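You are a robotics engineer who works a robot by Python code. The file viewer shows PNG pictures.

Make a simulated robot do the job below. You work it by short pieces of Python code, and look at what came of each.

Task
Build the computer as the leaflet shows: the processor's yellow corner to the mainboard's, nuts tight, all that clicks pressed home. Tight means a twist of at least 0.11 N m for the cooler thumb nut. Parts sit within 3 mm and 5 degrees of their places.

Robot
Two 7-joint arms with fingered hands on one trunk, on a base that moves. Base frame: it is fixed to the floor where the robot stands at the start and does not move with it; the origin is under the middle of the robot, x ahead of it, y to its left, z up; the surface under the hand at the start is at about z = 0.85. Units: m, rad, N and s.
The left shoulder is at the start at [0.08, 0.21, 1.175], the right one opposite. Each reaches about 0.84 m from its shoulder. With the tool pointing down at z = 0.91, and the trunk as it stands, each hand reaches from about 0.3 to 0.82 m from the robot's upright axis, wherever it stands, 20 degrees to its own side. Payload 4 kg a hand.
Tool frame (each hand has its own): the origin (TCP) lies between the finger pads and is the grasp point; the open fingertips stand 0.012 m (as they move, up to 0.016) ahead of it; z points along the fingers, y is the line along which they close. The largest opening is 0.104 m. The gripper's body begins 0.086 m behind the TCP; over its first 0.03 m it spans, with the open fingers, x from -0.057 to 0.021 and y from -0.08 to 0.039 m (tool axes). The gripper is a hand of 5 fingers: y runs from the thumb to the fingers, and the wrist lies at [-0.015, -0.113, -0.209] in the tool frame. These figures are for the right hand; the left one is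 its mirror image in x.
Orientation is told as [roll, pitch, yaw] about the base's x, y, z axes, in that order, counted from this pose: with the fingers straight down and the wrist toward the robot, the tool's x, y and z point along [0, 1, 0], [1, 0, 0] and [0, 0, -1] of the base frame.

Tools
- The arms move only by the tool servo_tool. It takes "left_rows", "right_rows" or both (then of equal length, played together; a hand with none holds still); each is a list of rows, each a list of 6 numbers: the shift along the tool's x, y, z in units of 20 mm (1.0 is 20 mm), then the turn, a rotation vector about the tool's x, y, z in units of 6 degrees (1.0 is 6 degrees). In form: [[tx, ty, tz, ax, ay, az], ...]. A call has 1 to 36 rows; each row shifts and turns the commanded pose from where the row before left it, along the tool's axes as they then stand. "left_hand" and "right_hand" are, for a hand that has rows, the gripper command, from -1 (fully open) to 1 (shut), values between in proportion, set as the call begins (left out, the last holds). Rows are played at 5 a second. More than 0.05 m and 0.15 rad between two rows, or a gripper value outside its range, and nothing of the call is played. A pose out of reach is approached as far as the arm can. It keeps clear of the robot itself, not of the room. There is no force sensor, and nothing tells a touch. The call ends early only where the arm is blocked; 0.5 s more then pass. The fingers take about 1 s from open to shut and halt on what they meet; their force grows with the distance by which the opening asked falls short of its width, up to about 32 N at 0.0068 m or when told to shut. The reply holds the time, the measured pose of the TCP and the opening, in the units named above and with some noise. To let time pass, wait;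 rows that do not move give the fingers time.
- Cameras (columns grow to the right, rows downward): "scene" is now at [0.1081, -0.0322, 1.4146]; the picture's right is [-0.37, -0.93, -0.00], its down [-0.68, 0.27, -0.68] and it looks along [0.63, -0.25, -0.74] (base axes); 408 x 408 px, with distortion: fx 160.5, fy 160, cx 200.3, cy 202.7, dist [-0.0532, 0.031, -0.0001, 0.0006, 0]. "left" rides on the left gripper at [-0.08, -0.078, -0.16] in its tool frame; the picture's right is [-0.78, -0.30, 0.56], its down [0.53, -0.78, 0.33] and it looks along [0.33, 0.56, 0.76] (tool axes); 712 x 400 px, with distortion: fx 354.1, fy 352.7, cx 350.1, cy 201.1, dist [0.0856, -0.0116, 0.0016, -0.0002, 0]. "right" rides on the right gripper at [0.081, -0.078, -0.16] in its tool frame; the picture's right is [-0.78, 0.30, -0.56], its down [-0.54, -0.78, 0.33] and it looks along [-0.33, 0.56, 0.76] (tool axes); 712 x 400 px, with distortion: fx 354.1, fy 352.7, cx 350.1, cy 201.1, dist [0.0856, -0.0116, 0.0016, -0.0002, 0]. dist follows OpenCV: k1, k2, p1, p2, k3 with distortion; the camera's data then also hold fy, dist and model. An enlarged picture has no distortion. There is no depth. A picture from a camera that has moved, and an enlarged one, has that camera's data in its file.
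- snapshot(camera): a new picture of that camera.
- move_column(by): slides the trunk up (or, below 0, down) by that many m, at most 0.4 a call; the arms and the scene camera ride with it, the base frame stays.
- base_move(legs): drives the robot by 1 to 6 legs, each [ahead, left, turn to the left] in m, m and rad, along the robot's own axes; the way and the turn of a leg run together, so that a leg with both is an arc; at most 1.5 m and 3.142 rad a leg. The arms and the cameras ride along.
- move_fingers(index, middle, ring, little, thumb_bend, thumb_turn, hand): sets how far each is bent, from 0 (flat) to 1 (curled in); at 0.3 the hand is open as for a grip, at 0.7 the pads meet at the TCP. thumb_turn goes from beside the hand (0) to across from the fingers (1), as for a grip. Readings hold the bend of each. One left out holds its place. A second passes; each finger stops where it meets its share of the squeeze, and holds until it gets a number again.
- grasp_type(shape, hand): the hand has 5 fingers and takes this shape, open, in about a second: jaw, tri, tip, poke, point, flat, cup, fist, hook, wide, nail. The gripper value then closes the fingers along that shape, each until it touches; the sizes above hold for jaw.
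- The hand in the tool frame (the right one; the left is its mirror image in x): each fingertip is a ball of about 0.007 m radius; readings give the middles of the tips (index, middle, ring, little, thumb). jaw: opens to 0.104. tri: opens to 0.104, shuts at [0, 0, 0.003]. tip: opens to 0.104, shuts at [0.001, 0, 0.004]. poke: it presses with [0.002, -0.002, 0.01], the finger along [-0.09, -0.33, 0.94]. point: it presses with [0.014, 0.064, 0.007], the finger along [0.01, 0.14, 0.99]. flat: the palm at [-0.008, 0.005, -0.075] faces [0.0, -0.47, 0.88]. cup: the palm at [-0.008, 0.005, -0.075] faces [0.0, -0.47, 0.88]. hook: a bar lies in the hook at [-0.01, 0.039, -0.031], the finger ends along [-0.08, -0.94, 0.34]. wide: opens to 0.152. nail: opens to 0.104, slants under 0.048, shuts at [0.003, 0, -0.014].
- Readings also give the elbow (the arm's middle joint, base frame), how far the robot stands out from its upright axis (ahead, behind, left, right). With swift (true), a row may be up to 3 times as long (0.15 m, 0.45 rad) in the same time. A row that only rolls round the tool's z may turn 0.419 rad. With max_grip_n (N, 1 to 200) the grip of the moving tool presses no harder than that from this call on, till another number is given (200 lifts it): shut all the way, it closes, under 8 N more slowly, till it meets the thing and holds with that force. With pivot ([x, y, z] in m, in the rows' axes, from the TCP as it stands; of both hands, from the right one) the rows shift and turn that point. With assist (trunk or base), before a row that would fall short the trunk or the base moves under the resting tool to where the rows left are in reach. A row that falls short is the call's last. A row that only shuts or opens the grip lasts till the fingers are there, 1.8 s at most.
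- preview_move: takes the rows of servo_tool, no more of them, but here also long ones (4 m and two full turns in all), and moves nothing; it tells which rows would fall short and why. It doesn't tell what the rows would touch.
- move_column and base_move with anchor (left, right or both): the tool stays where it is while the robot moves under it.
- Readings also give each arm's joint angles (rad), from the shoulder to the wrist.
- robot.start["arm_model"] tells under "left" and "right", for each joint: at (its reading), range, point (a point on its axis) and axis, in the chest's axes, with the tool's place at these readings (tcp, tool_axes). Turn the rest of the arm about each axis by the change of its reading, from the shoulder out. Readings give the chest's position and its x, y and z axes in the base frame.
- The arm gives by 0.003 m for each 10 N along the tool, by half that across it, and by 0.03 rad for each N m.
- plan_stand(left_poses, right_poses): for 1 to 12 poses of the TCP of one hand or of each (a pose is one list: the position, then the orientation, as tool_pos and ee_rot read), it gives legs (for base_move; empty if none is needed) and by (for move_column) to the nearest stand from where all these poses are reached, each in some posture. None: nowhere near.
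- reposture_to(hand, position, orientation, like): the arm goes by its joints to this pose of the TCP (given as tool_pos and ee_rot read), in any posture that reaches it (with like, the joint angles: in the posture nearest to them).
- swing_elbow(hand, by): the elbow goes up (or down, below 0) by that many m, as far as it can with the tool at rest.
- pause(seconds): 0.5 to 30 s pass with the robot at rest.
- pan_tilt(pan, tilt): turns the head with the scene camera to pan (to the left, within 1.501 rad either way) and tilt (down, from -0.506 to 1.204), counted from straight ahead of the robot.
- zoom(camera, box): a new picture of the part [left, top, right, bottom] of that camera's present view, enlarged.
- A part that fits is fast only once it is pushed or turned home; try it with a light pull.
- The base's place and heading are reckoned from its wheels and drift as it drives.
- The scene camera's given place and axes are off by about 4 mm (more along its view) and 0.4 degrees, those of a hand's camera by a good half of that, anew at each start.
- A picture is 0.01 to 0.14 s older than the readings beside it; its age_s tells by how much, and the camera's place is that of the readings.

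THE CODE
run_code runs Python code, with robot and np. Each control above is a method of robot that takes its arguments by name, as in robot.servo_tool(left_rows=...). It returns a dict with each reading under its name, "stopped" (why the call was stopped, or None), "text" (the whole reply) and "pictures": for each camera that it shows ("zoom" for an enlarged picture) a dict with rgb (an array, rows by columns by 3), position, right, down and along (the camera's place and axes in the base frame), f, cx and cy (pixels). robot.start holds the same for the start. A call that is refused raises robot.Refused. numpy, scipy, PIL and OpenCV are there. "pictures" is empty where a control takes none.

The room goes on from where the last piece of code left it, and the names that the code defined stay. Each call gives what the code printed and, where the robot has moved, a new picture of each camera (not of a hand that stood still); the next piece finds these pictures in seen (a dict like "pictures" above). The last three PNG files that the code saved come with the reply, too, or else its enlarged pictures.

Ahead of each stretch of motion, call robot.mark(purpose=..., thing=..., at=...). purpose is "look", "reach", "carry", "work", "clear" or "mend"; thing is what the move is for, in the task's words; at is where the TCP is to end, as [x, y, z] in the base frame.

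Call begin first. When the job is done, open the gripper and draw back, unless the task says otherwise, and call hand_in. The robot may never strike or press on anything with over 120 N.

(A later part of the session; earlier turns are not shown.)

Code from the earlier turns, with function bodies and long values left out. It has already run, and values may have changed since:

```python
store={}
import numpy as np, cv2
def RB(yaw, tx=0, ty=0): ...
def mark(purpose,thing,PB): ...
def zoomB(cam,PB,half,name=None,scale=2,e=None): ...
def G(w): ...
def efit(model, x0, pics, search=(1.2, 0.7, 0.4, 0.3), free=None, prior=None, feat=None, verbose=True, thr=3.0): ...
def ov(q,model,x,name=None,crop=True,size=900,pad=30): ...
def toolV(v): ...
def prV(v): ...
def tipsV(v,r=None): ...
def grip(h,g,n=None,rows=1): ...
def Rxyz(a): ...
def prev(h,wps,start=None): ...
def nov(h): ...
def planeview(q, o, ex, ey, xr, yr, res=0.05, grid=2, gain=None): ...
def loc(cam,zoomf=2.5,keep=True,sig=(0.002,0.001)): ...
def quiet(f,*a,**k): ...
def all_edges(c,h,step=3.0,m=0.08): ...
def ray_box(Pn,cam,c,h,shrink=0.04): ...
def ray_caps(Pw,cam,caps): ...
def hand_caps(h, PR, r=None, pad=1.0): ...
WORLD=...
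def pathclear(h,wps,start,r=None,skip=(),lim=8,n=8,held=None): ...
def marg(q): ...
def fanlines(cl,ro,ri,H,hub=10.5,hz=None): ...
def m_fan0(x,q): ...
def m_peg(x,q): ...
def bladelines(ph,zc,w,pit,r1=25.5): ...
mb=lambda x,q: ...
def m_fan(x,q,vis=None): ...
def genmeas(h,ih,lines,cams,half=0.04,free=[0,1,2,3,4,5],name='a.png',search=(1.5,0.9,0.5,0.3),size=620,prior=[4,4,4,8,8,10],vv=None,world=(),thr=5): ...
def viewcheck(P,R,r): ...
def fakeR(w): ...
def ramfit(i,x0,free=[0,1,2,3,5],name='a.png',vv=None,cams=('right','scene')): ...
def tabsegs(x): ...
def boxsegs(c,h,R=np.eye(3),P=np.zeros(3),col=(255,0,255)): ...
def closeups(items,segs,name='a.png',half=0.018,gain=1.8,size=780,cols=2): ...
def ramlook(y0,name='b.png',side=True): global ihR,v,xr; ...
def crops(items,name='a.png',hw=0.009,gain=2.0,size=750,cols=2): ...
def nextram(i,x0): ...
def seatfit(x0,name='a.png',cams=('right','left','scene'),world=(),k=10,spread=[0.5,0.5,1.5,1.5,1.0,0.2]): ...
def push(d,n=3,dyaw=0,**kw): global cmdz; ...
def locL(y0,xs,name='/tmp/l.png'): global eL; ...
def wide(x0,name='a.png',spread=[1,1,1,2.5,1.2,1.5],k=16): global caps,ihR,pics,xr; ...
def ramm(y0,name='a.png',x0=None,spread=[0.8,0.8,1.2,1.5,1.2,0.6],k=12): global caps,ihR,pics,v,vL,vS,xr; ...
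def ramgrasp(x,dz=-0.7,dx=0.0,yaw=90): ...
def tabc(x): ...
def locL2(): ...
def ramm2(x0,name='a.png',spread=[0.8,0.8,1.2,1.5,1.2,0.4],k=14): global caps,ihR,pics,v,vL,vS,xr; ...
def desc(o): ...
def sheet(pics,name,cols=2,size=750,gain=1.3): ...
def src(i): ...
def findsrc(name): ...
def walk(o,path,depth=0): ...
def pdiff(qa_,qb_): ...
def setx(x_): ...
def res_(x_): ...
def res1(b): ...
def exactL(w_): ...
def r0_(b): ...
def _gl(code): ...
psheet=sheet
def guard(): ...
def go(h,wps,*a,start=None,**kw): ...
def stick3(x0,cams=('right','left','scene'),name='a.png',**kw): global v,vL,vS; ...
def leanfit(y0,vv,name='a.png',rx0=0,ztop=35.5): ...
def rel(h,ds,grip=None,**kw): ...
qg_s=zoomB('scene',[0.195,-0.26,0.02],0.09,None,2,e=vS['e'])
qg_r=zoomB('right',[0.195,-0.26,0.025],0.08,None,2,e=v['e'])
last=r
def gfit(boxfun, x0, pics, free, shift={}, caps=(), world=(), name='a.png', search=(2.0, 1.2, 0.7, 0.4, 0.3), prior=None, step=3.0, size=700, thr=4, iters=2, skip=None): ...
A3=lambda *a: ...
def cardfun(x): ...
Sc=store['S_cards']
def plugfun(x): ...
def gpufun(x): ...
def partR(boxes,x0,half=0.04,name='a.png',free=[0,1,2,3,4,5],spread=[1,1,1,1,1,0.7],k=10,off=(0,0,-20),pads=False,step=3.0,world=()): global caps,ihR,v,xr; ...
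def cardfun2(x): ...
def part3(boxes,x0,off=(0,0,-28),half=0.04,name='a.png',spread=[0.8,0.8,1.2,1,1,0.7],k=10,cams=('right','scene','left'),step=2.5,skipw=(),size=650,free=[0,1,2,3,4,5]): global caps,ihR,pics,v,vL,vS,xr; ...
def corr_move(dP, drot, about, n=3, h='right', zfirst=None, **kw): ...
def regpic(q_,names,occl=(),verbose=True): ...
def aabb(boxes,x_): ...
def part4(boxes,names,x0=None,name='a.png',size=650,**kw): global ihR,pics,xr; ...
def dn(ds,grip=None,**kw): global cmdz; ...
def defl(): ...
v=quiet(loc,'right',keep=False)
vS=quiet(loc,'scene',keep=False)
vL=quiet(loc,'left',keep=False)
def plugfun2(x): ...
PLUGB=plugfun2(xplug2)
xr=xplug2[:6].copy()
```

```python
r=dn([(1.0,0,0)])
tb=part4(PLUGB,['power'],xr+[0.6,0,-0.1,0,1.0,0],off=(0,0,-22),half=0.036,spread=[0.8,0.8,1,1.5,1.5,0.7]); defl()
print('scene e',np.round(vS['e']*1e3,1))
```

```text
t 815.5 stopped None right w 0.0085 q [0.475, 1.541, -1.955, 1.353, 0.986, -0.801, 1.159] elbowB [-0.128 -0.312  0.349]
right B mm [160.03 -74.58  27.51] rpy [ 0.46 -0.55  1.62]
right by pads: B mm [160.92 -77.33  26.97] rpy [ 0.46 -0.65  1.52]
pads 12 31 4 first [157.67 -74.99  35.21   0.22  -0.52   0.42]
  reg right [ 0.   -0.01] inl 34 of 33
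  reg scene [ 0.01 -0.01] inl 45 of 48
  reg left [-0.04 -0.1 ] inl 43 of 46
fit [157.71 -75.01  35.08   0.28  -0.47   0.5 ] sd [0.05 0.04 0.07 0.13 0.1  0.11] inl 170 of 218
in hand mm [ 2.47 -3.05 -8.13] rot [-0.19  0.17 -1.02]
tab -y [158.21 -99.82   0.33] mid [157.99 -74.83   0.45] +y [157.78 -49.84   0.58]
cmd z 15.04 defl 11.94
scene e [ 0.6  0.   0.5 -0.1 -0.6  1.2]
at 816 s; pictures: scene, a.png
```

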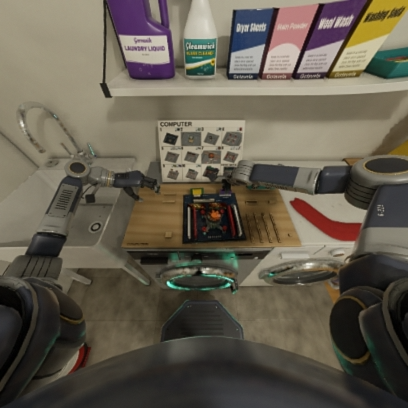

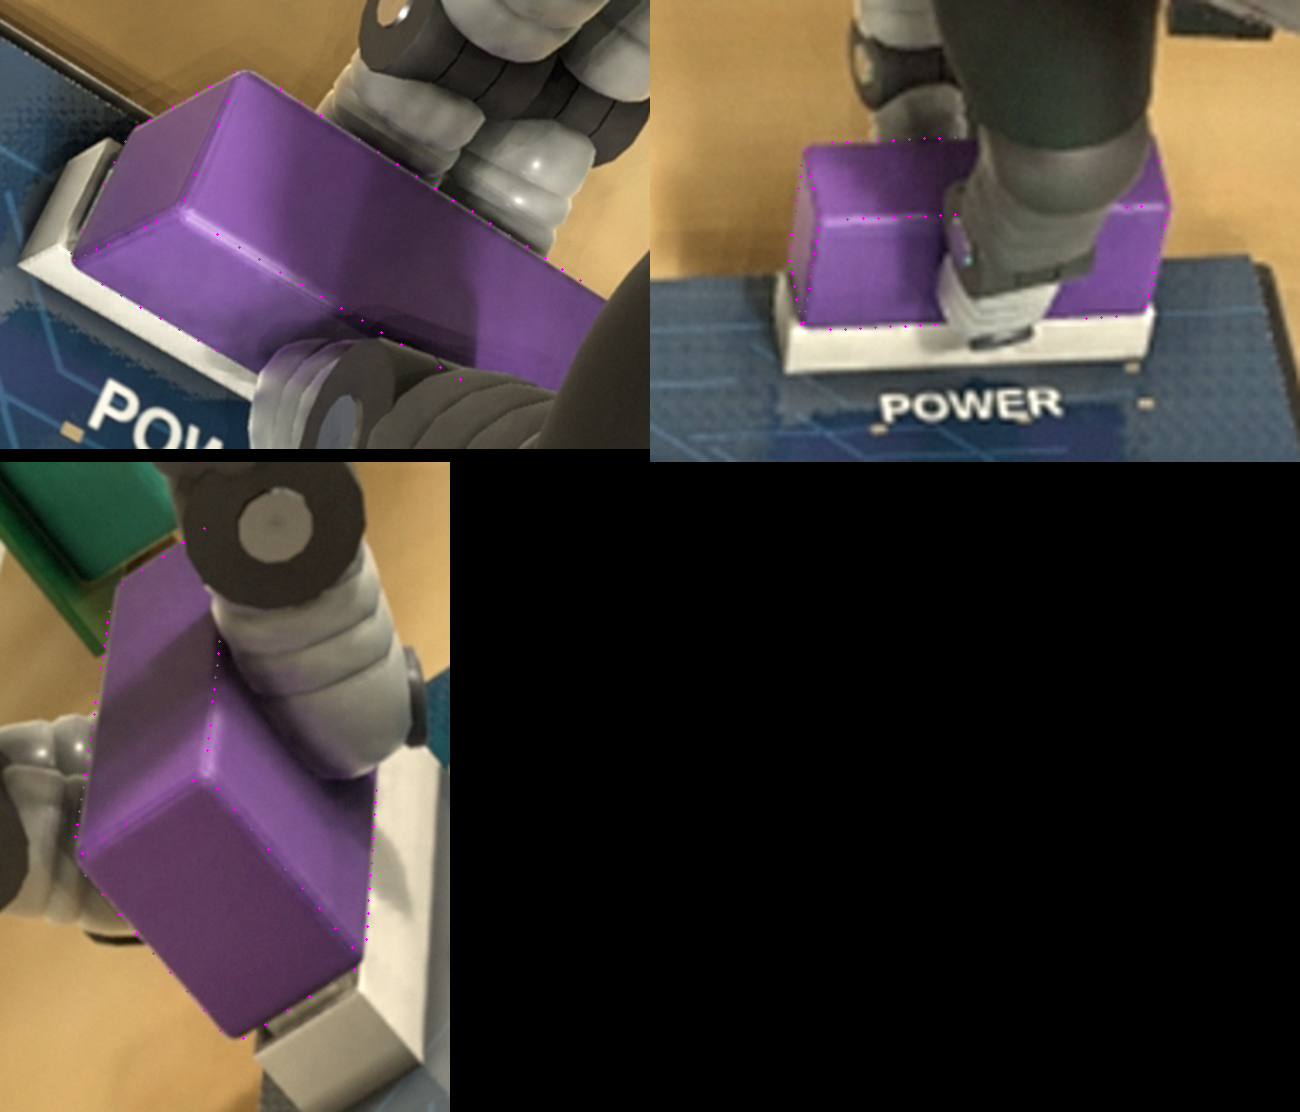

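```python
r=dn([(-2.0,0,1.0),(-0.6,0.6,4.5),(0,0.6,4.5),(0,0.2,3),(0,0,2.0)])
tb=part4(PLUGB,['power'],xr,off=(0,0,-22),half=0.036,spread=[0.8,0.8,1,1.5,1.5,0.7]); defl()
print('scene e',np.round(vS['e']*1e3,1))
```

```text
t 816.7 stopped None right w 0.0079 q [0.482, 1.548, -1.946, 1.377, 0.986, -0.826, 1.166] elbowB [-0.133 -0.317  0.347]
right B mm [158.57 -73.56  28.85] rpy [ 0.29 -0.04  1.42]
right by pads: B mm [160.42 -77.5   28.19] rpy [ 0.25 -0.12  1.43]
pads 12 30 4 first [157.66 -74.92  35.33   0.13  -0.34   0.39]
  reg right [ 0.01 -0.  ] inl 34 of 33
  reg scene [ 0.05 -0.02] inl 46 of 48
  reg left [ 0.06 -0.18] inl 43 of 46
fit [157.81 -74.99  35.06   0.23  -0.29   0.48] sd [0.05 0.04 0.07 0.12 0.1  0.11] inl 177 of 220
in hand mm [ 2.61 -2.54 -6.86] rot [-0.03 -0.18 -0.95]
tab -y [158.19 -99.84   0.33] mid [157.98 -74.85   0.43] +y [157.77 -49.86   0.53]
cmd z 30.04 defl -1.85
scene e [ 0.5  0.   0.5  0.  -0.5  0.8]
at 817 s; pictures: scene, a.png
```

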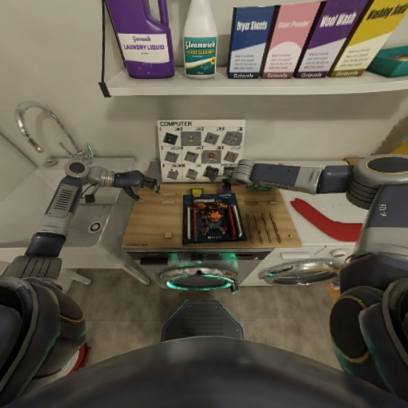

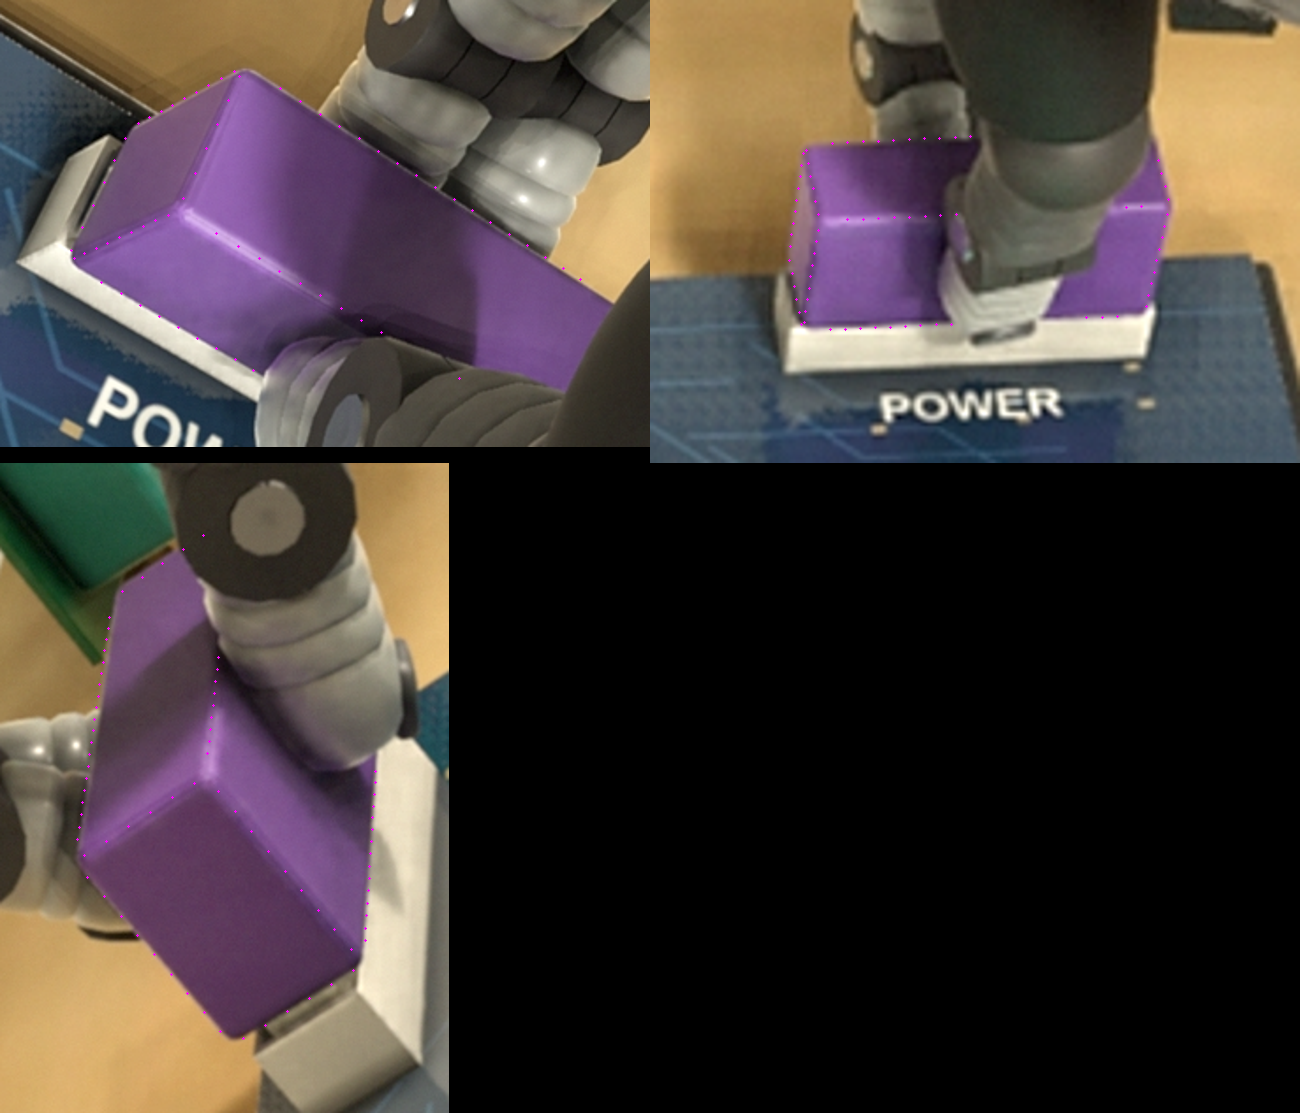

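```python
mark('clear','purple plug',toolV(v)[0]+[0,0,0.05])
r=dn([(0,0,-2.6)]); r=grip('right',G(0.040))
tb=part4(PLUGB,['power'],xr,off=(0,0,-22),half=0.036,spread=[0.8,0.8,1,1.5,1.5,0.7]); XP=xr.copy()
print('tips in part frame',np.round((tipsV(v)[[0,1,4]]-xr[:3])@Rxyz(xr[3:6]),1).tolist())
WORLD['plugS']=(A3(157.8,-75,22.5),A3(7.6,25.5,12.6),0.0)
WORLD['gpu']=(A3(192.5,-261.2,27),A3(7.8,75,30.2),-2.85)
GPUB=gpufun(np.r_[np.zeros(6),150,60,13.9,139,51,2.9])
Rg=RB(-2.85); Pg=(A3(199.5,-261.5,57.0)+Rxyz([0,0,-2.85])@A3(-7,0.5,-10))*1e-3
P_,R_=toolV(v)
wps=[(P_+[0,0,0.040],R_),(A3(0.168,-0.135,0.092),RB(0)),(Pg+[0,0.005,0.045],Rg),(Pg,Rg)]
pathclear('right',wps,(P_,R_),lim=14); print(prev('right',wps,(P_,R_)),Pg)
```

```text
t 817.2 stopped None right w 0.0079 q [0.483, 1.545, -1.946, 1.377, 0.976, -0.824, 1.171] elbowB [-0.129 -0.313  0.346]
right B mm [159.48 -75.79  28.11] rpy [ 0.23 -0.32  1.56]
t 818.9 stopped None right w 0.0387 q [0.482, 1.543, -1.948, 1.377, 0.967, -0.82, 1.178] elbowB [-0.129 -0.315  0.348]
right B mm [159.89 -73.71  27.6 ] rpy [ 0.22 -0.52  1.52]
   tips [0.0075, 0.0256, 0.0045] [-0.0092, 0.0262, 0.0031] [0.0, -0.0276, 0.0034]
right by pads: B mm [161.49 -76.21  26.9 ] rpy [ 0.25 -0.63  1.5 ]
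pads 12 29 4 first [157.18 -74.72  35.64  -0.22  -0.99   0.  ]
  reg right [ 0.01 -0.01] inl 39 of 37
  reg scene [ 0.07 -0.05] inl 34 of 37
  reg left [ 0.08 -0.18] inl 42 of 46
fit [157.27 -74.72  35.44  -0.24  -0.96  -0.01] sd [0.03 0.03 0.03 0.07 0.08 0.06] inl 195 of 252
in hand mm [ 1.64 -4.09 -8.58] rot [-0.5  -0.34 -1.5 ]
tab -y [157.85 -99.86   0.92] mid [157.86 -74.86   0.82] +y [157.86 -49.87   0.71]
tips in part frame [[29.4, 6.8, -13.2], [30.5, -9.9, -11.9], [-23.5, -2.2, -11.9]]
    (13.6, 'power:th_tip', [161.0, -76.0, 27.0])
    (7.8, 'plugS:th_tip', [161.0, -76.0, 27.0])
    (10.4, 'gpu:idx_tip', [193.0, -259.0, 60.0])
every row is in reach [ 0.1925 -0.2607  0.047 ]
at 819 s; pictures: scene, right, a.png
```

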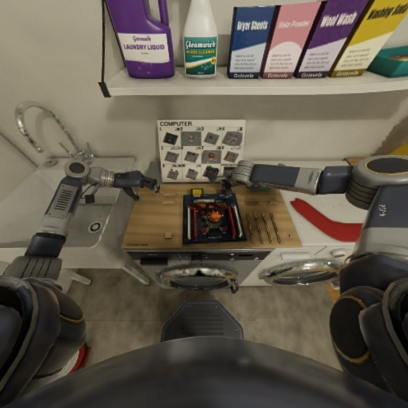

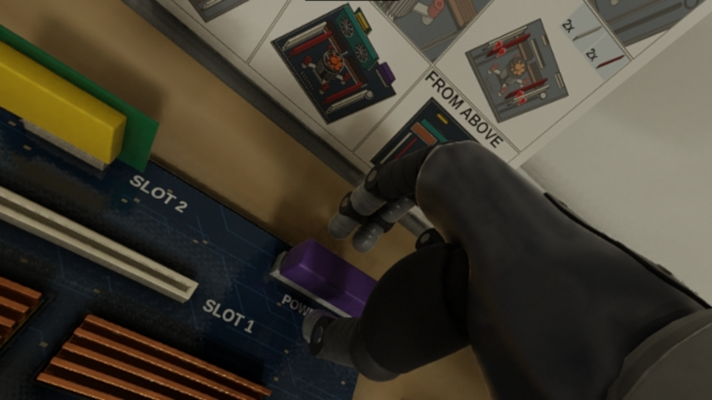

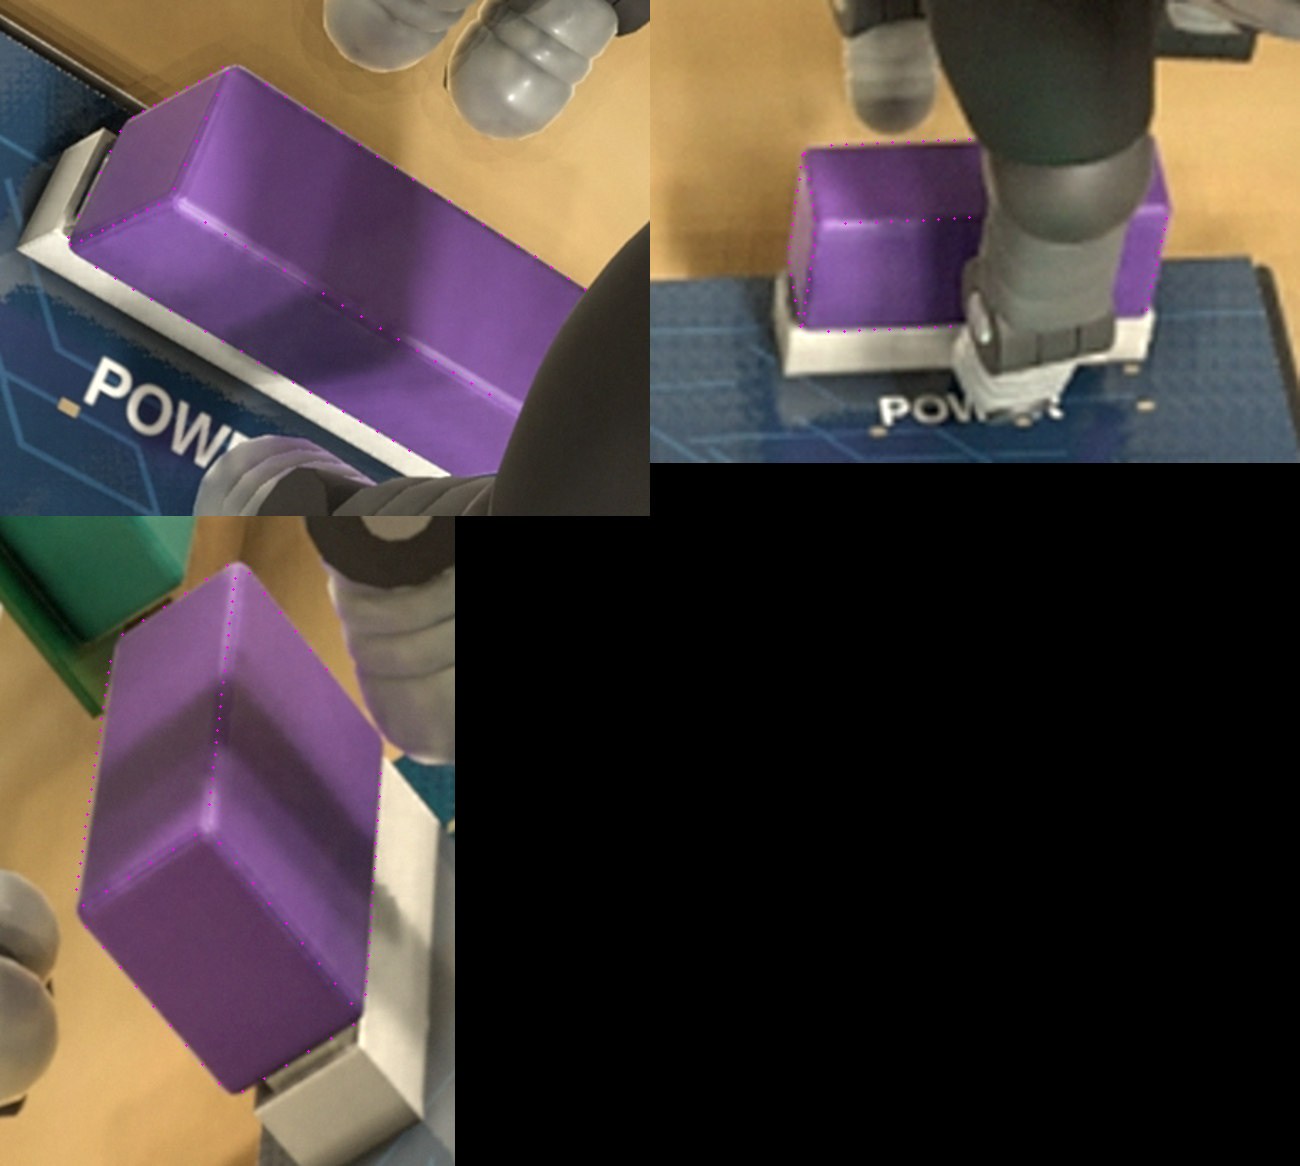

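```python
mark('reach','graphics card',Pg)
r=go('right',wps,start=(P_,R_),blend=0.018)
v=quiet(loc,'right',keep=False); print(v['n'])
x0_=A3(199.5,-261.5,57.0,0,-0.5,-2.85)
if v['n']<5: x0_[:3]-=A3(2.5,-4.0,-0.5)
q_=partR(GPUB,x0_,free=[0,1,2,4,5],spread=[1.5,1.5,1.5,0,0.5,0.3],k=16,off=(-7,25,-25),half=0.07,pads=v['n']>=5,step=4)
store['gpu_r3']=q_
```

```text
t 821.6 stopped None right w 0.0387 q [0.778, 1.548, -1.885, 1.175, 1.323, -0.689, 0.583] elbowB [-0.19  -0.383  0.348]
right B mm [ 190.23 -256.96   45.92] rpy [ 0.33  0.09 -2.47]
0
right by pads: B mm [ 190.23 -256.96   45.92] rpy [ 0.33  0.09 -2.47]
fit [ 198.25 -260.22   53.93    0.     -6.71   -2.83] sd [0.32 0.06 0.61 0.16 0.08] inl 120 of 143
in hand mm [-2.86  8.13 -8.04] rot [-0.33 -6.8  -0.32]
tips in part frame [[15.8, 10.5, -14.5], [16.7, -6.2, -13.2], [-36.9, 2.7, -7.1]]
at 822 s; pictures: scene, right, a.png
```

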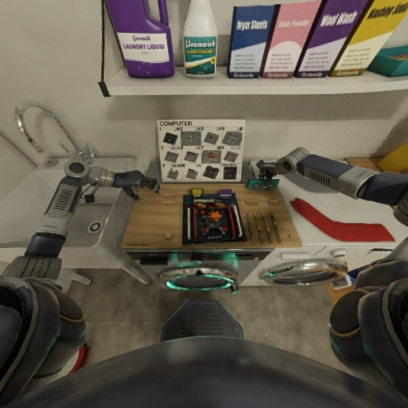

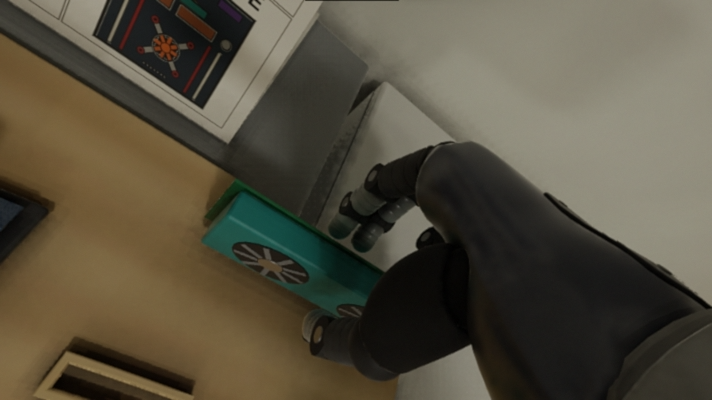

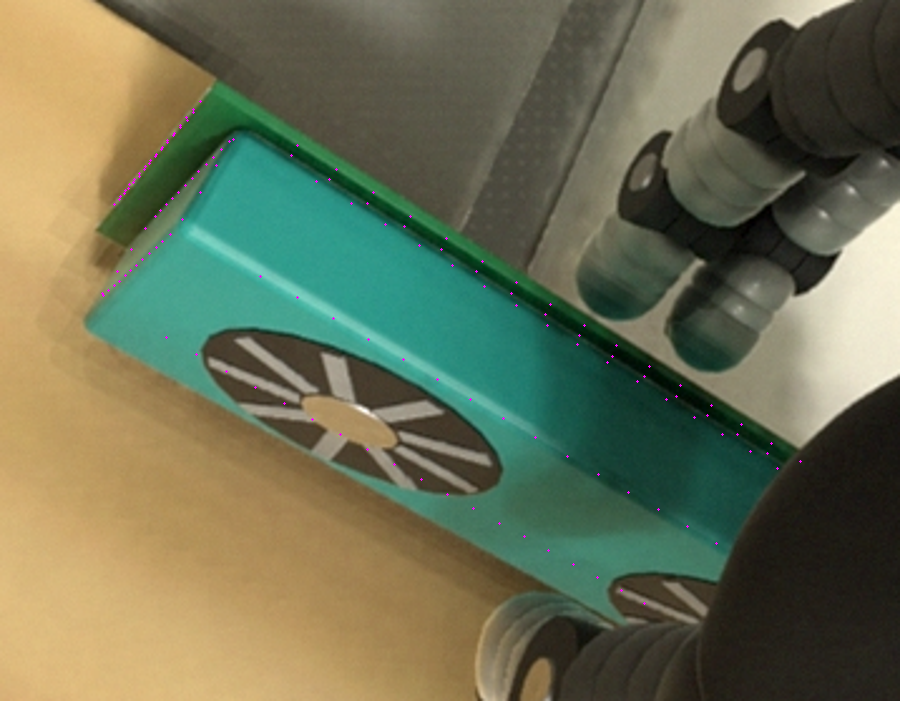

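```python
vS=quiet(loc,'scene',keep=False); vL=quiet(loc,'left',keep=False); print(vS['n'],vL['n'])
qg_l=zoomB('left',[0.193,-0.24,0.025],0.05,None,2,e=vL['e'])
best_=None
for sh_ in ([2.5,-4,-0.5],[3.5,-5,-1],[1.5,-5,0],[3,-3,-2],[1,-4,-1]):
    x_=quiet(gfit,gpufun,np.r_[199.5,-261.5,57,0,-0.5,-2.85,149.8,60,14,139,51,2.9,sh_],[Sc,qg_s,q_],[0,1,2,4,5,6,8,9,10,11,12,13,14],shift={2:12},prior=[1]*3+[0.7]*3+[1]*6+[2,2,1],name=None,search=(2,1.2,0.7,0.4,0.3),step=4,skip=None)
    print(efit.inl,np.round(x_,2))
    if best_ is None or efit.inl>best_[0]: best_=(efit.inl,x_)
xgpu=gfit(gpufun,best_[1],[Sc,qg_s,q_],[0,1,2,4,5,6,8,9,10,11,12,13,14],shift={2:12},prior=[1]*3+[0.7]*3+[1]*6+[2,2,1],search=(0.7,0.4,0.3),step=4)
Rg_=Rxyz(xgpu[3:6]); o_=xgpu[:3]+Rg_@A3(-0.8-xgpu[8],0,0)
sheet([planeview(Sc,o_,-Rg_[:,1],Rg_[:,2],(-78,78),(-62,4),res=0.1,grid=5),planeview(qg_r,o_,-Rg_[:,1],Rg_[:,2],(-78,78),(-62,4),res=0.1,grid=5)],'b.png',cols=1)
psheet([qg_l],'c.png',size=1000,cols=1)
```

```text
29 7
481 [ 199.55 -261.36   57.12    0.     -0.37   -2.88  148.85   60.     14.    138.6    50.38    2.89    2.44   -2.21   -1.8 ]
460 [ 199.94 -261.76   56.7     0.     -0.96   -2.86  149.82   60.     14.07  138.61   50.81    2.8     1.34   -4.01    3.21]
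463 [ 199.31 -261.31   57.33    0.     -0.47   -2.87  149.96   60.     13.92  138.38   50.46    2.89    2.47   -6.37   -2.49]
477 [ 199.76 -261.49   56.92    0.     -0.39   -2.88  148.91   60.     14.    138.67   50.42    2.88    2.65   -2.32   -2.  ]
467 [ 199.32 -261.27   57.33    0.     -0.4    -2.86  149.65   60.     13.95  138.41   50.39    2.9     2.41   -4.46   -2.21]
fit [ 199.51 -261.34   57.16    0.     -0.38   -2.89  148.82   60.     14.    138.58   50.38    2.88    2.42   -2.22   -1.79] sd [0.59 0.35 0.56 0.15 0.04 0.19 0.07 0.17 0.17 0.06 0.51 0.26 0.61] n 511 inl 481
at 822 s; pictures: a.png, b.png, c.png
```

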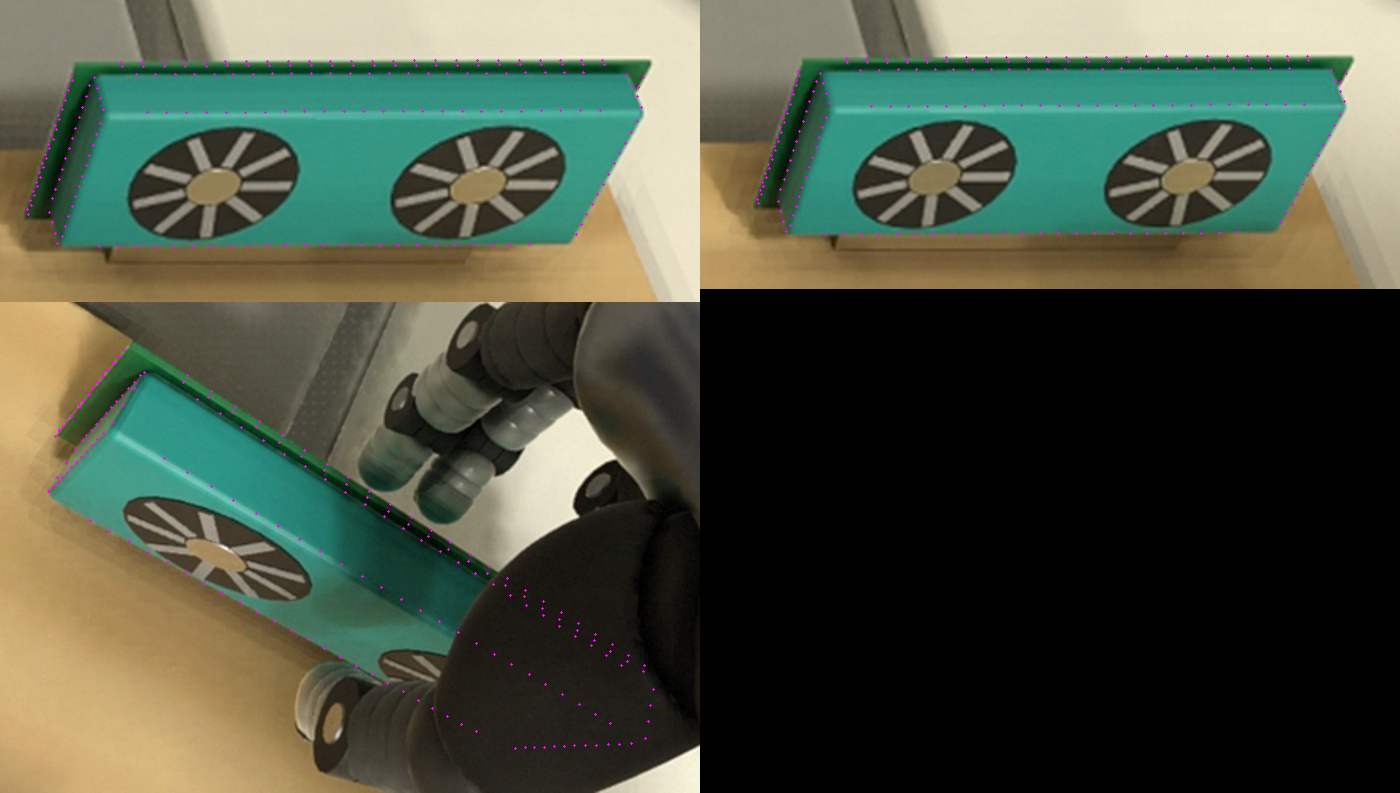

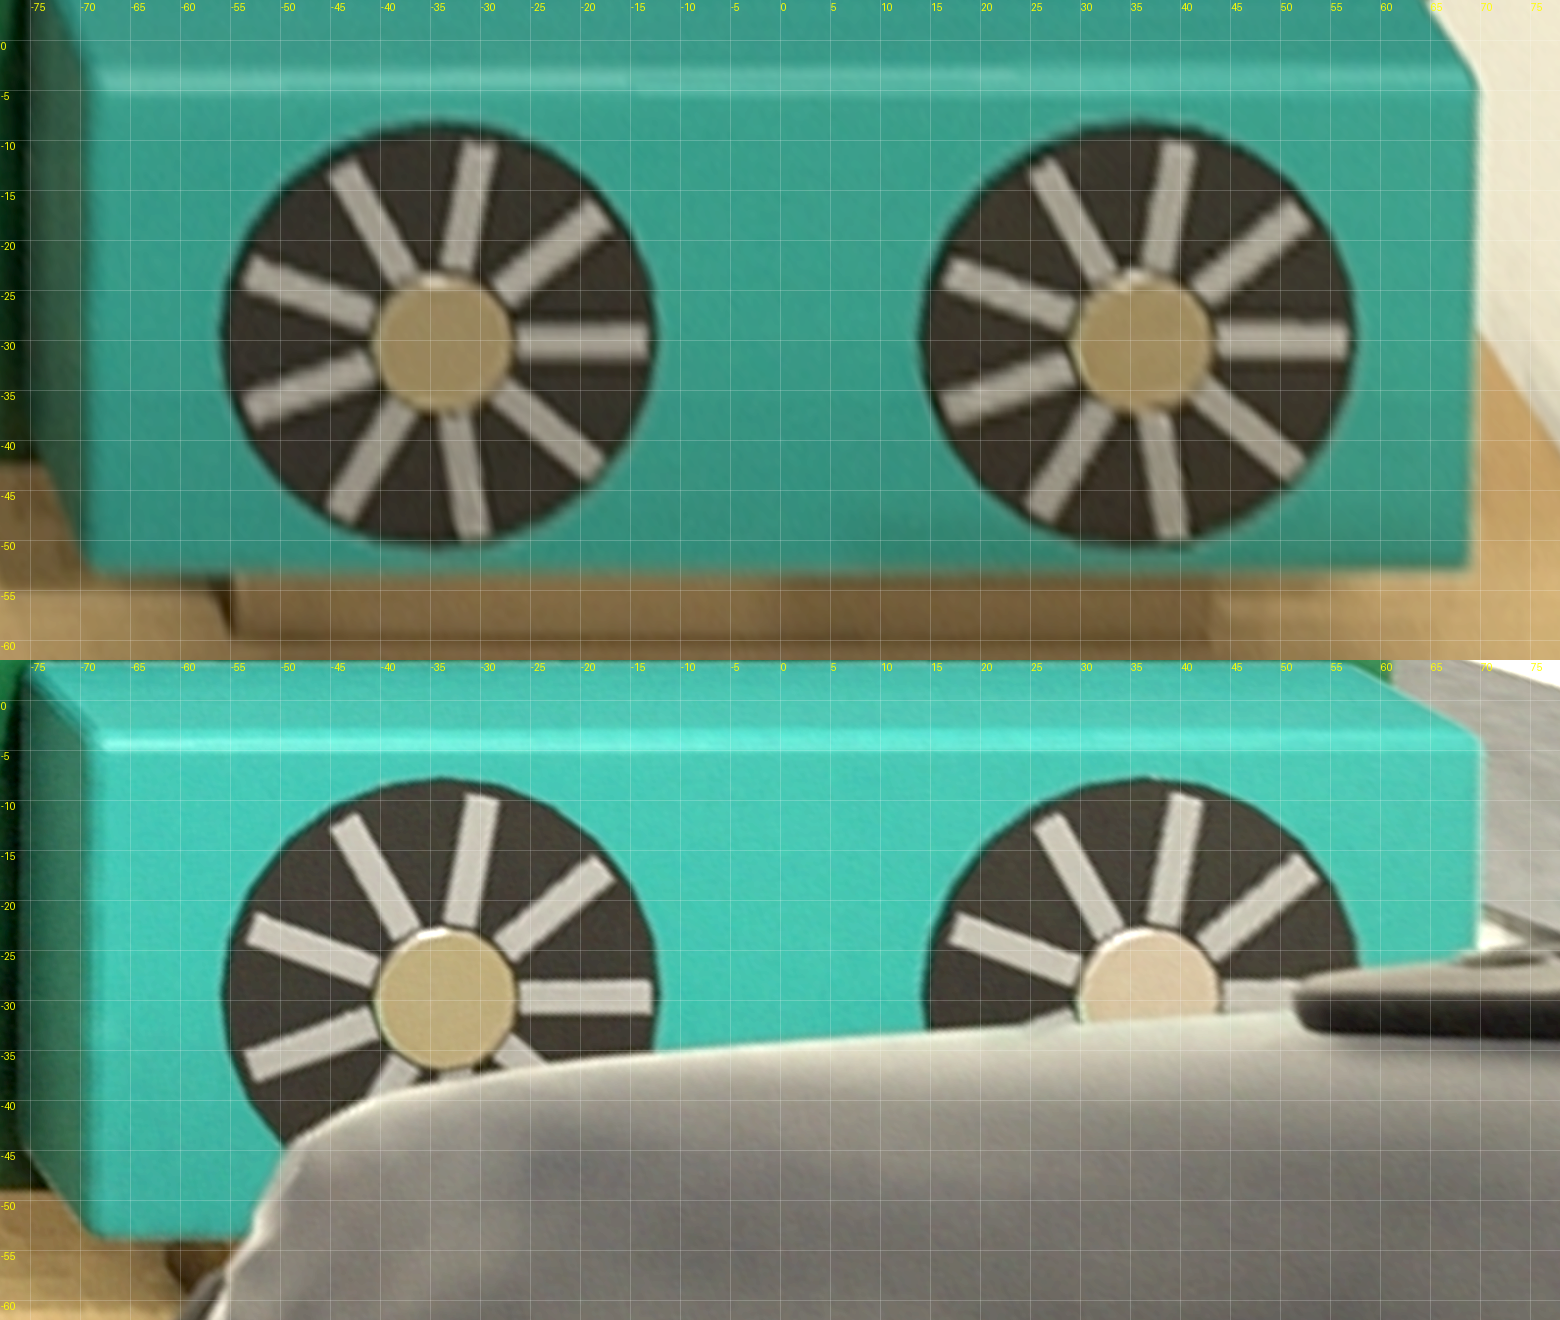

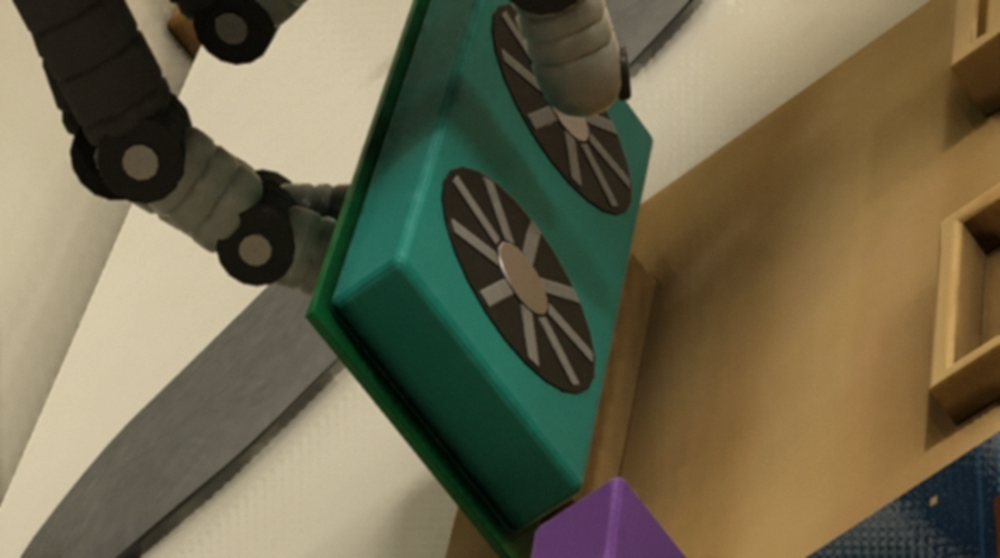

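```python
r=grip('right',1,14)
mark('carry','graphics card',toolV(v)[0]+[0,0,0.04])
r=rel('right',[(0,0,3),(0,0,6),(0,0,9),(0,0,11),(0,0,11)])
v=nov('right'); prV(v); vS=quiet(loc,'scene',keep=False); vL=quiet(loc,'left',keep=False); print(vS['n'],vL['n'],last['right_fingertips'])
Pp=toolV(v)[0]+[0.002,-0.003,-0.025]
pics=[zoomB('right',Pp+[0,0.03,0],0.06,None,2),zoomB('scene',Pp,0.085,None,2,e=vS['e']),zoomB('left',Pp+[0,0.02,0],0.06,None,2,e=vL['e']),zoomB('scene',Pp+[0,0,-0.03],0.06,None,2,e=vS['e'])]
store['gpu_air']=pics; psheet(pics,'a.png')
```

```text
t 823.3 stopped None right w 0.0123 q [0.778, 1.546, -1.885, 1.173, 1.321, -0.688, 0.585] elbowB [-0.19  -0.383  0.348]
right B mm [ 191.22 -256.75   45.28] rpy [ 0.22  0.01 -2.48]
   tips [0.0092, 0.0131, 0.0042] [-0.009, 0.013, 0.0045] [0.0001, -0.0138, 0.0026]
t 824.7 stopped None right w 0.0115 q [0.798, 1.614, -1.836, 1.206, 1.382, -0.754, 0.552] elbowB [-0.197 -0.382  0.37 ]
right B mm [ 189.68 -258.62   85.94] rpy [ 0.23  0.1  -2.56]
right by pads: B mm [ 189.68 -258.62   85.94] rpy [ 0.23  0.1  -2.56]
32 7 [[0.0092, 0.0131, 0.0042], [-0.009, 0.013, 0.0045], [-0.0261, -0.0046, -0.0651], [-0.0375, -0.005, -0.0704], [0.0001, -0.0138, 0.0026]]
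at 825 s; pictures: scene, right, a.png
```

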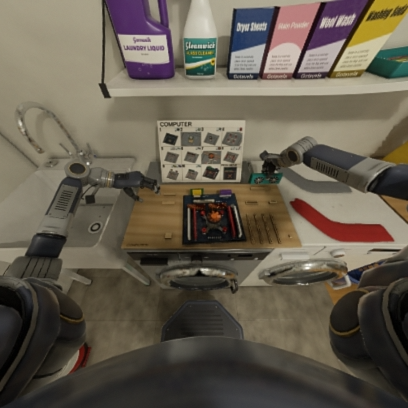

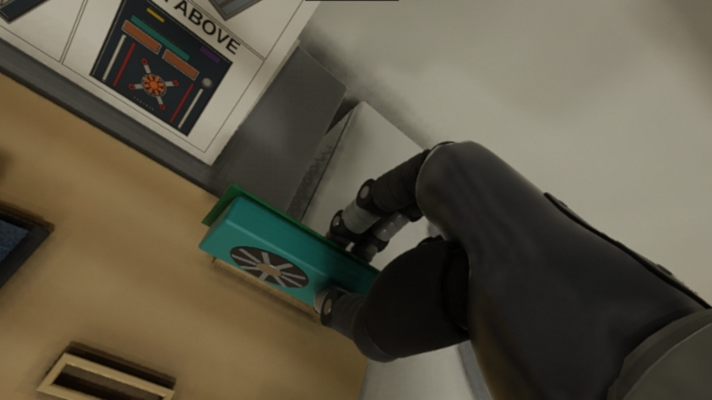

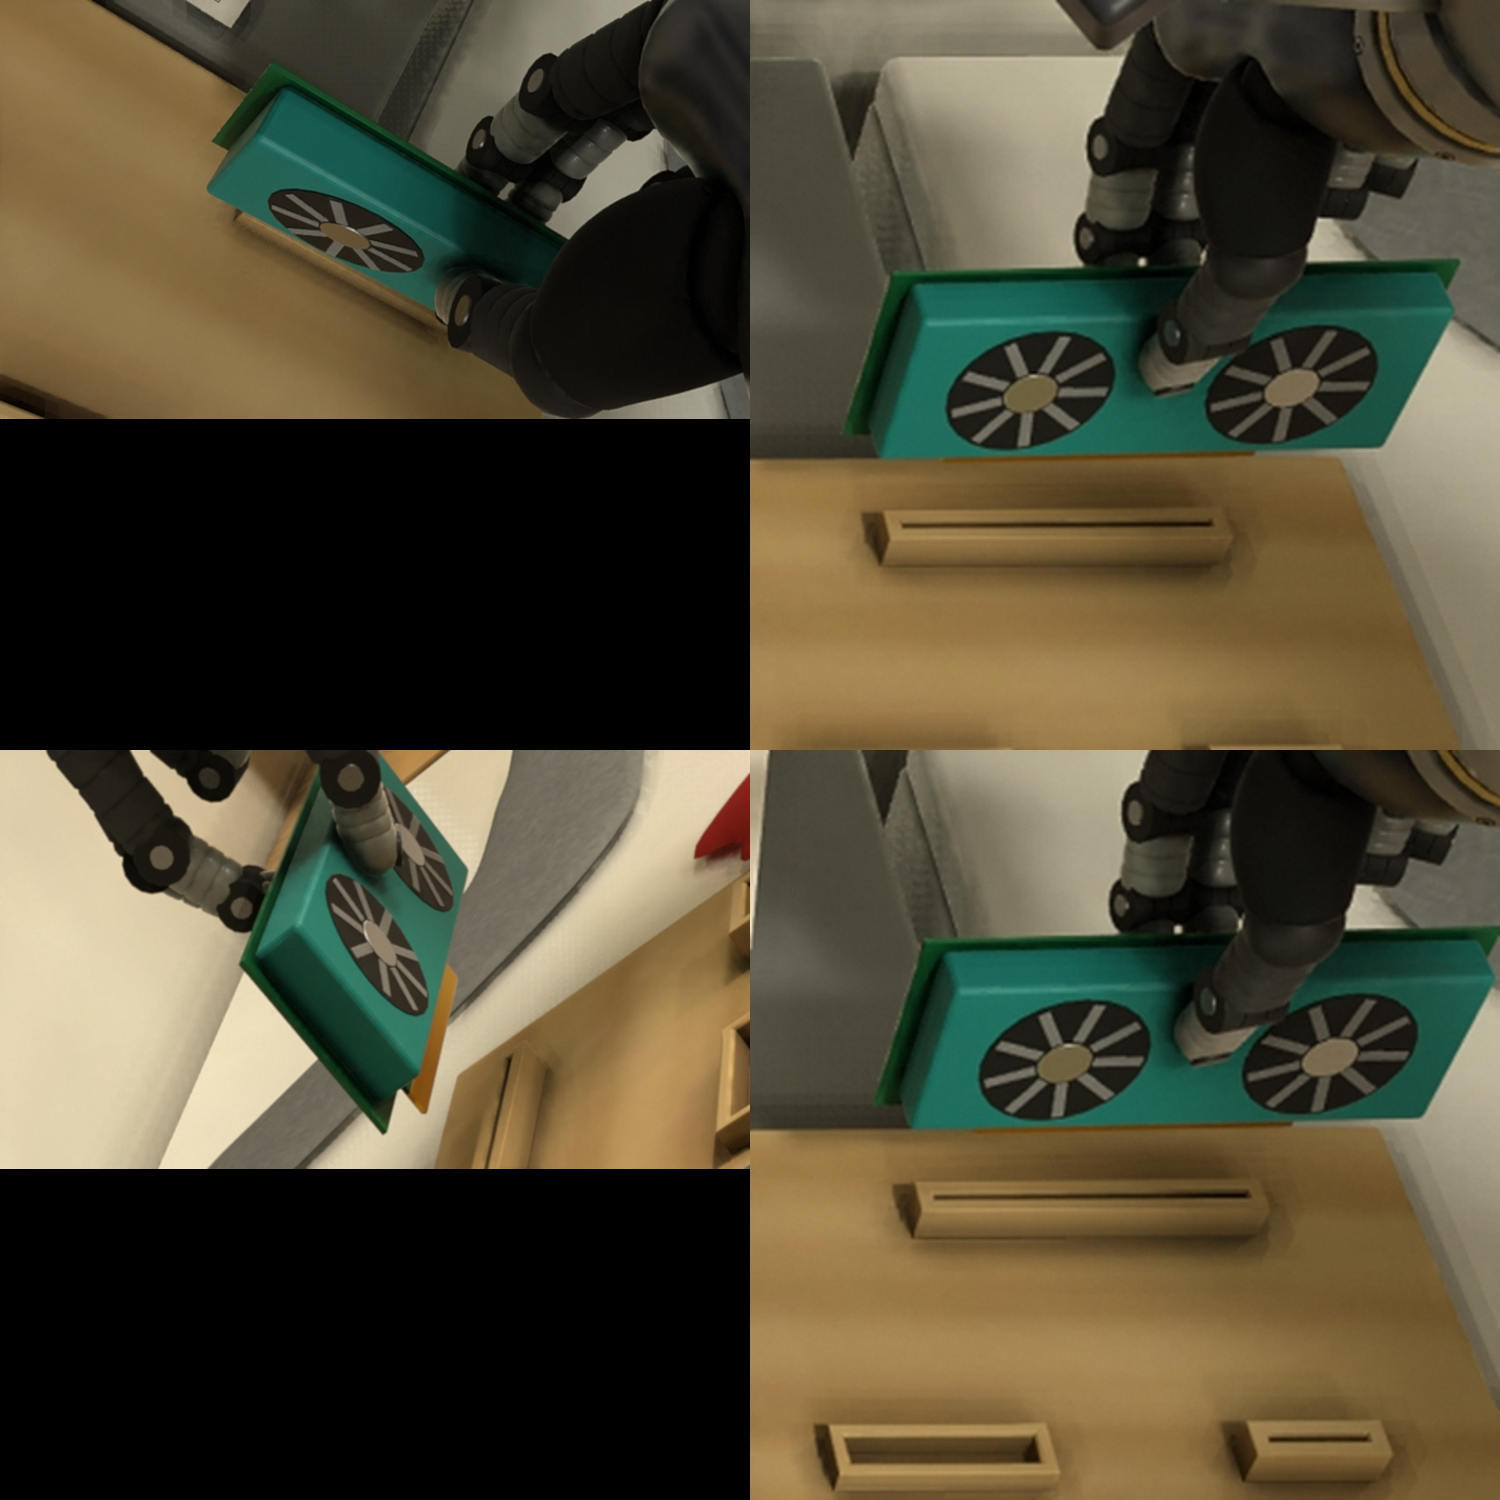

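```python
def gpufun2(x):
    L_,H_,bt,bl,bh,bz,tl,th=x[6:14]
    return [(A3(0,0,-H_/2),A3(0.8,L_/2,H_/2)),(A3(-0.8-bt/2,0,-bz-bh/2),A3(bt/2,bl/2,bh/2)),(A3(0,0,-H_-th/2),A3(0.8,tl/2,th/2))]
def gpurings(x):
    fx,fy,fz,fr=x[14:18]; an=np.linspace(0,2*np.pi,44,endpoint=False)
    return [np.c_[np.full(len(an),-fx),s_*fy+fr*np.cos(an),-fz+fr*np.sin(an)][k_:k_+11] for s_ in (1,-1) for k_ in (0,11,22,33)]
def gfit2(boxfun,ringfun,x0,pics,free,shift={},caps=(),world=(),name='a.png',search=(2.0,1.2,0.7,0.4,0.3),prior=None,step=3.0,size=700,thr=4,iters=2,skip=None):
    x=np.array(x0,float); key={id(q_['rgb']):i_ for i_,q_ in enumerate(pics)}
    for it in range(iters):
        R_=Rxyz(x[3:6]); B_=boxfun(x); vis={}; visr={}
        for i_,q_ in enumerate(pics):
            sh=(x[shift[i_]:shift[i_]+3] if i_ in shift else 0); cam=q_['position']*1e3+sh; cl=(cam-x[:3])@R_; ls=[]; lr=[]
            def hidden(l,own=True):
                hid=np.zeros(len(l),bool); Pw=l@R_.T+x[:3]
                if own:
                    for c2,h2 in B_: hid|=ray_box(l,cl,c2,h2)
                for c2,h2 in world: hid|=ray_box(Pw,cam,c2,h2,-0.3)
                if len(caps): hid|=ray_caps(Pw,cam,caps)
                return hid
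            for bi,(c_,h_) in enumerate(B_):
                for l in all_edges(c_,h_,step):
                    if skip and skip(bi,(l-c_)/h_): continue
                    hid=hidden(l)
                    if (~hid).sum()>1: ls.append((bi,(l[~hid]-c_)/h_))
            for ri,l in enumerate(ringfun(x)):
                hid=hidden(l,False)
                if (~hid).sum()>1: lr.append((ri,~hid))
            vis[i_]=ls; visr[i_]=lr
        def model(xx,q_):
            i_=key[id(q_['rgb'])]; R2=Rxyz(xx[3:6]); B2=boxfun(xx); G2=ringfun(xx); d_=xx[shift[i_]:shift[i_]+3] if i_ in shift else 0
            return [(u*B2[bi][1]+B2[bi][0])@R2.T+xx[:3]-d_ for bi,u in vis[i_]]+[G2[ri][m_]@R2.T+xx[:3]-d_ for ri,m_ in visr[i_]]
        x=efit(model,x,pics,search=search if it==0 else search[1:],free=free,prior=prior,thr=thr,verbose=it==iters-1)
    if name: sheet([ov(p_,model,x,size=size,pad=30) for p_ in pics if model(x,p_)],name)
    return x
# leave out the shroud's rounded front-top edge and its edges against the board
def gskip(bi,u):
    m_=u.mean(0)
    return bi==1 and ((m_[0]<-0.9 and m_[2]>0.9) or m_[0]>0.9 or (m_[0]<-0.9 and m_[1]>0.9))
capsT=hand_caps('right',(toolV(v)[0]+A3(2.4,-3,-1.5)*1e-3,toolV(v)[1]))
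best_=None; rng_=np.random.default_rng(1); gp=[pics[1],pics[0],pics[2]]
PR_=[3]*3+[2]*3+[1,2,1,1,2,1,1,1]+[1,1,1,1]+[2,2,2]+[1,1,1]
for t_ in range(10):
    x0_=np.r_[199.0,-262.5,97.5,0,0,-2.3,150,60,15.3,139,50,3,89,12.2,16.8,35,28.2,21.9,2.4,-3,-1.5,0,0,0]
    if t_: x0_[:6]+=rng_.normal(size=6)*[0.8,0.8,0.8,0.4,0.6,0.4]; x0_[18:21]+=rng_.normal(size=3)*0.8; x0_[23]+=rng_.normal()*0.7; x0_[7]+=rng_.normal()
    x_=quiet(gfit2,gpufun2,gpurings,x0_,gp,list(range(22))+[23],shift={1:18,2:21},caps=capsT,prior=PR_,name=None,step=4,skip=gskip,search=(2.5,1.5,1,0.6,0.4,0.3))
    print(efit.inl,np.round(x_,1).tolist())
    if best_ is None or efit.inl>best_[0]: best_=(efit.inl,x_)
xg2=gfit2(gpufun2,gpurings,best_[1],gp,list(range(22))+[23],shift={1:18,2:21},caps=capsT,prior=PR_,step=4,skip=gskip,search=(0.7,0.5,0.3),size=900)
```

```text
511 [200.3, -264.1, 95.8, -0.7, -0.4, -2.0, 149.5, 59.2, 15.4, 139.2, 51.3, 1.9, 89.0, 12.2, 16.9, 35.0, 28.0, 21.9, 3.8, -3.0, -1.5, 0.8, 0.0, -1.0]
512 [200.1, -264.0, 95.9, -0.7, -0.4, -2.0, 149.5, 59.2, 15.4, 139.2, 51.3, 1.8, 89.0, 12.2, 16.9, 35.0, 28.0, 21.9, 3.7, -2.9, -1.4, 0.7, 0.0, -0.9]
512 [200.3, -264.1, 95.7, -0.7, -0.4, -2.0, 149.5, 59.2, 15.4, 139.3, 51.3, 1.8, 89.0, 12.2, 16.9, 35.0, 28.0, 21.9, 3.8, -3.0, -1.5, 0.8, 0.0, -1.0]
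509 [199.9, -264.0, 96.1, -0.7, -0.4, -2.0, 149.5, 59.2, 15.4, 139.1, 49.7, 3.4, 89.0, 12.2, 16.8, 35.0, 28.0, 21.9, 3.5, -2.9, -1.2, 0.5, 0.0, -0.6]
422 [201.2, -263.6, 95.6, -0.8, -0.5, -2.1, 147.5, 59.6, 17.2, 138.8, 51.4, 0.7, 87.3, 12.4, 18.8, 34.9, 26.9, 21.9, -1.3, -5.3, 0.8, 0.1, 0.0, -0.3]
515 [200.3, -264.2, 95.7, -0.7, -0.4, -2.0, 149.5, 59.2, 15.4, 139.2, 51.3, 1.9, 89.0, 12.2, 16.9, 35.0, 28.0, 21.9, 3.8, -3.0, -1.5, 0.8, 0.0, -1.0]
509 [200.1, -264.0, 95.9, -0.7, -0.4, -2.0, 149.5, 59.2, 15.4, 139.2, 51.2, 1.9, 89.0, 12.2, 16.9, 35.0, 28.0, 21.9, 3.6, -2.9, -1.3, 0.6, 0.0, -0.8]
512 [199.6, -263.8, 96.4, -0.7, -0.4, -2.0, 149.4, 59.1, 15.4, 139.1, 49.7, 3.4, 89.0, 12.2, 16.9, 34.9, 28.0, 21.9, 3.3, -2.7, -1.0, 0.3, 0.0, -0.4]
514 [200.2, -264.1, 95.8, -0.7, -0.4, -2.0, 149.5, 59.2, 15.4, 139.2, 51.2, 1.9, 89.0, 12.2, 16.9, 35.0, 28.0, 21.9, 3.8, -3.0, -1.5, 0.8, 0.0, -0.9]
512 [200.0, -264.0, 96.0, -0.7, -0.4, -2.0, 149.6, 59.2, 15.4, 139.0, 50.5, 2.6, 89.0, 12.2, 16.9, 35.0, 28.0, 21.9, 3.6, -2.9, -1.3, 0.6, 0.0, -0.7]
fit [ 200.91 -264.54   95.14   -0.66   -0.4    -2.01  149.7    59.22   15.42  139.39   51.33    1.85   89.12   12.22   16.88   35.04   28.01   21.96    4.39
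   -3.3    -1.95    1.3     0.     -1.5 ] sd [0.65 0.41 0.61 0.04 0.07 0.04 0.23 0.13 0.08 0.24 0.13 0.12 0.4  0.12 0.05 0.07 0.07 0.04 0.57 0.32 0.51 0.51 0.53] n 545 inl 513
at 825 s; pictures: a.png
```

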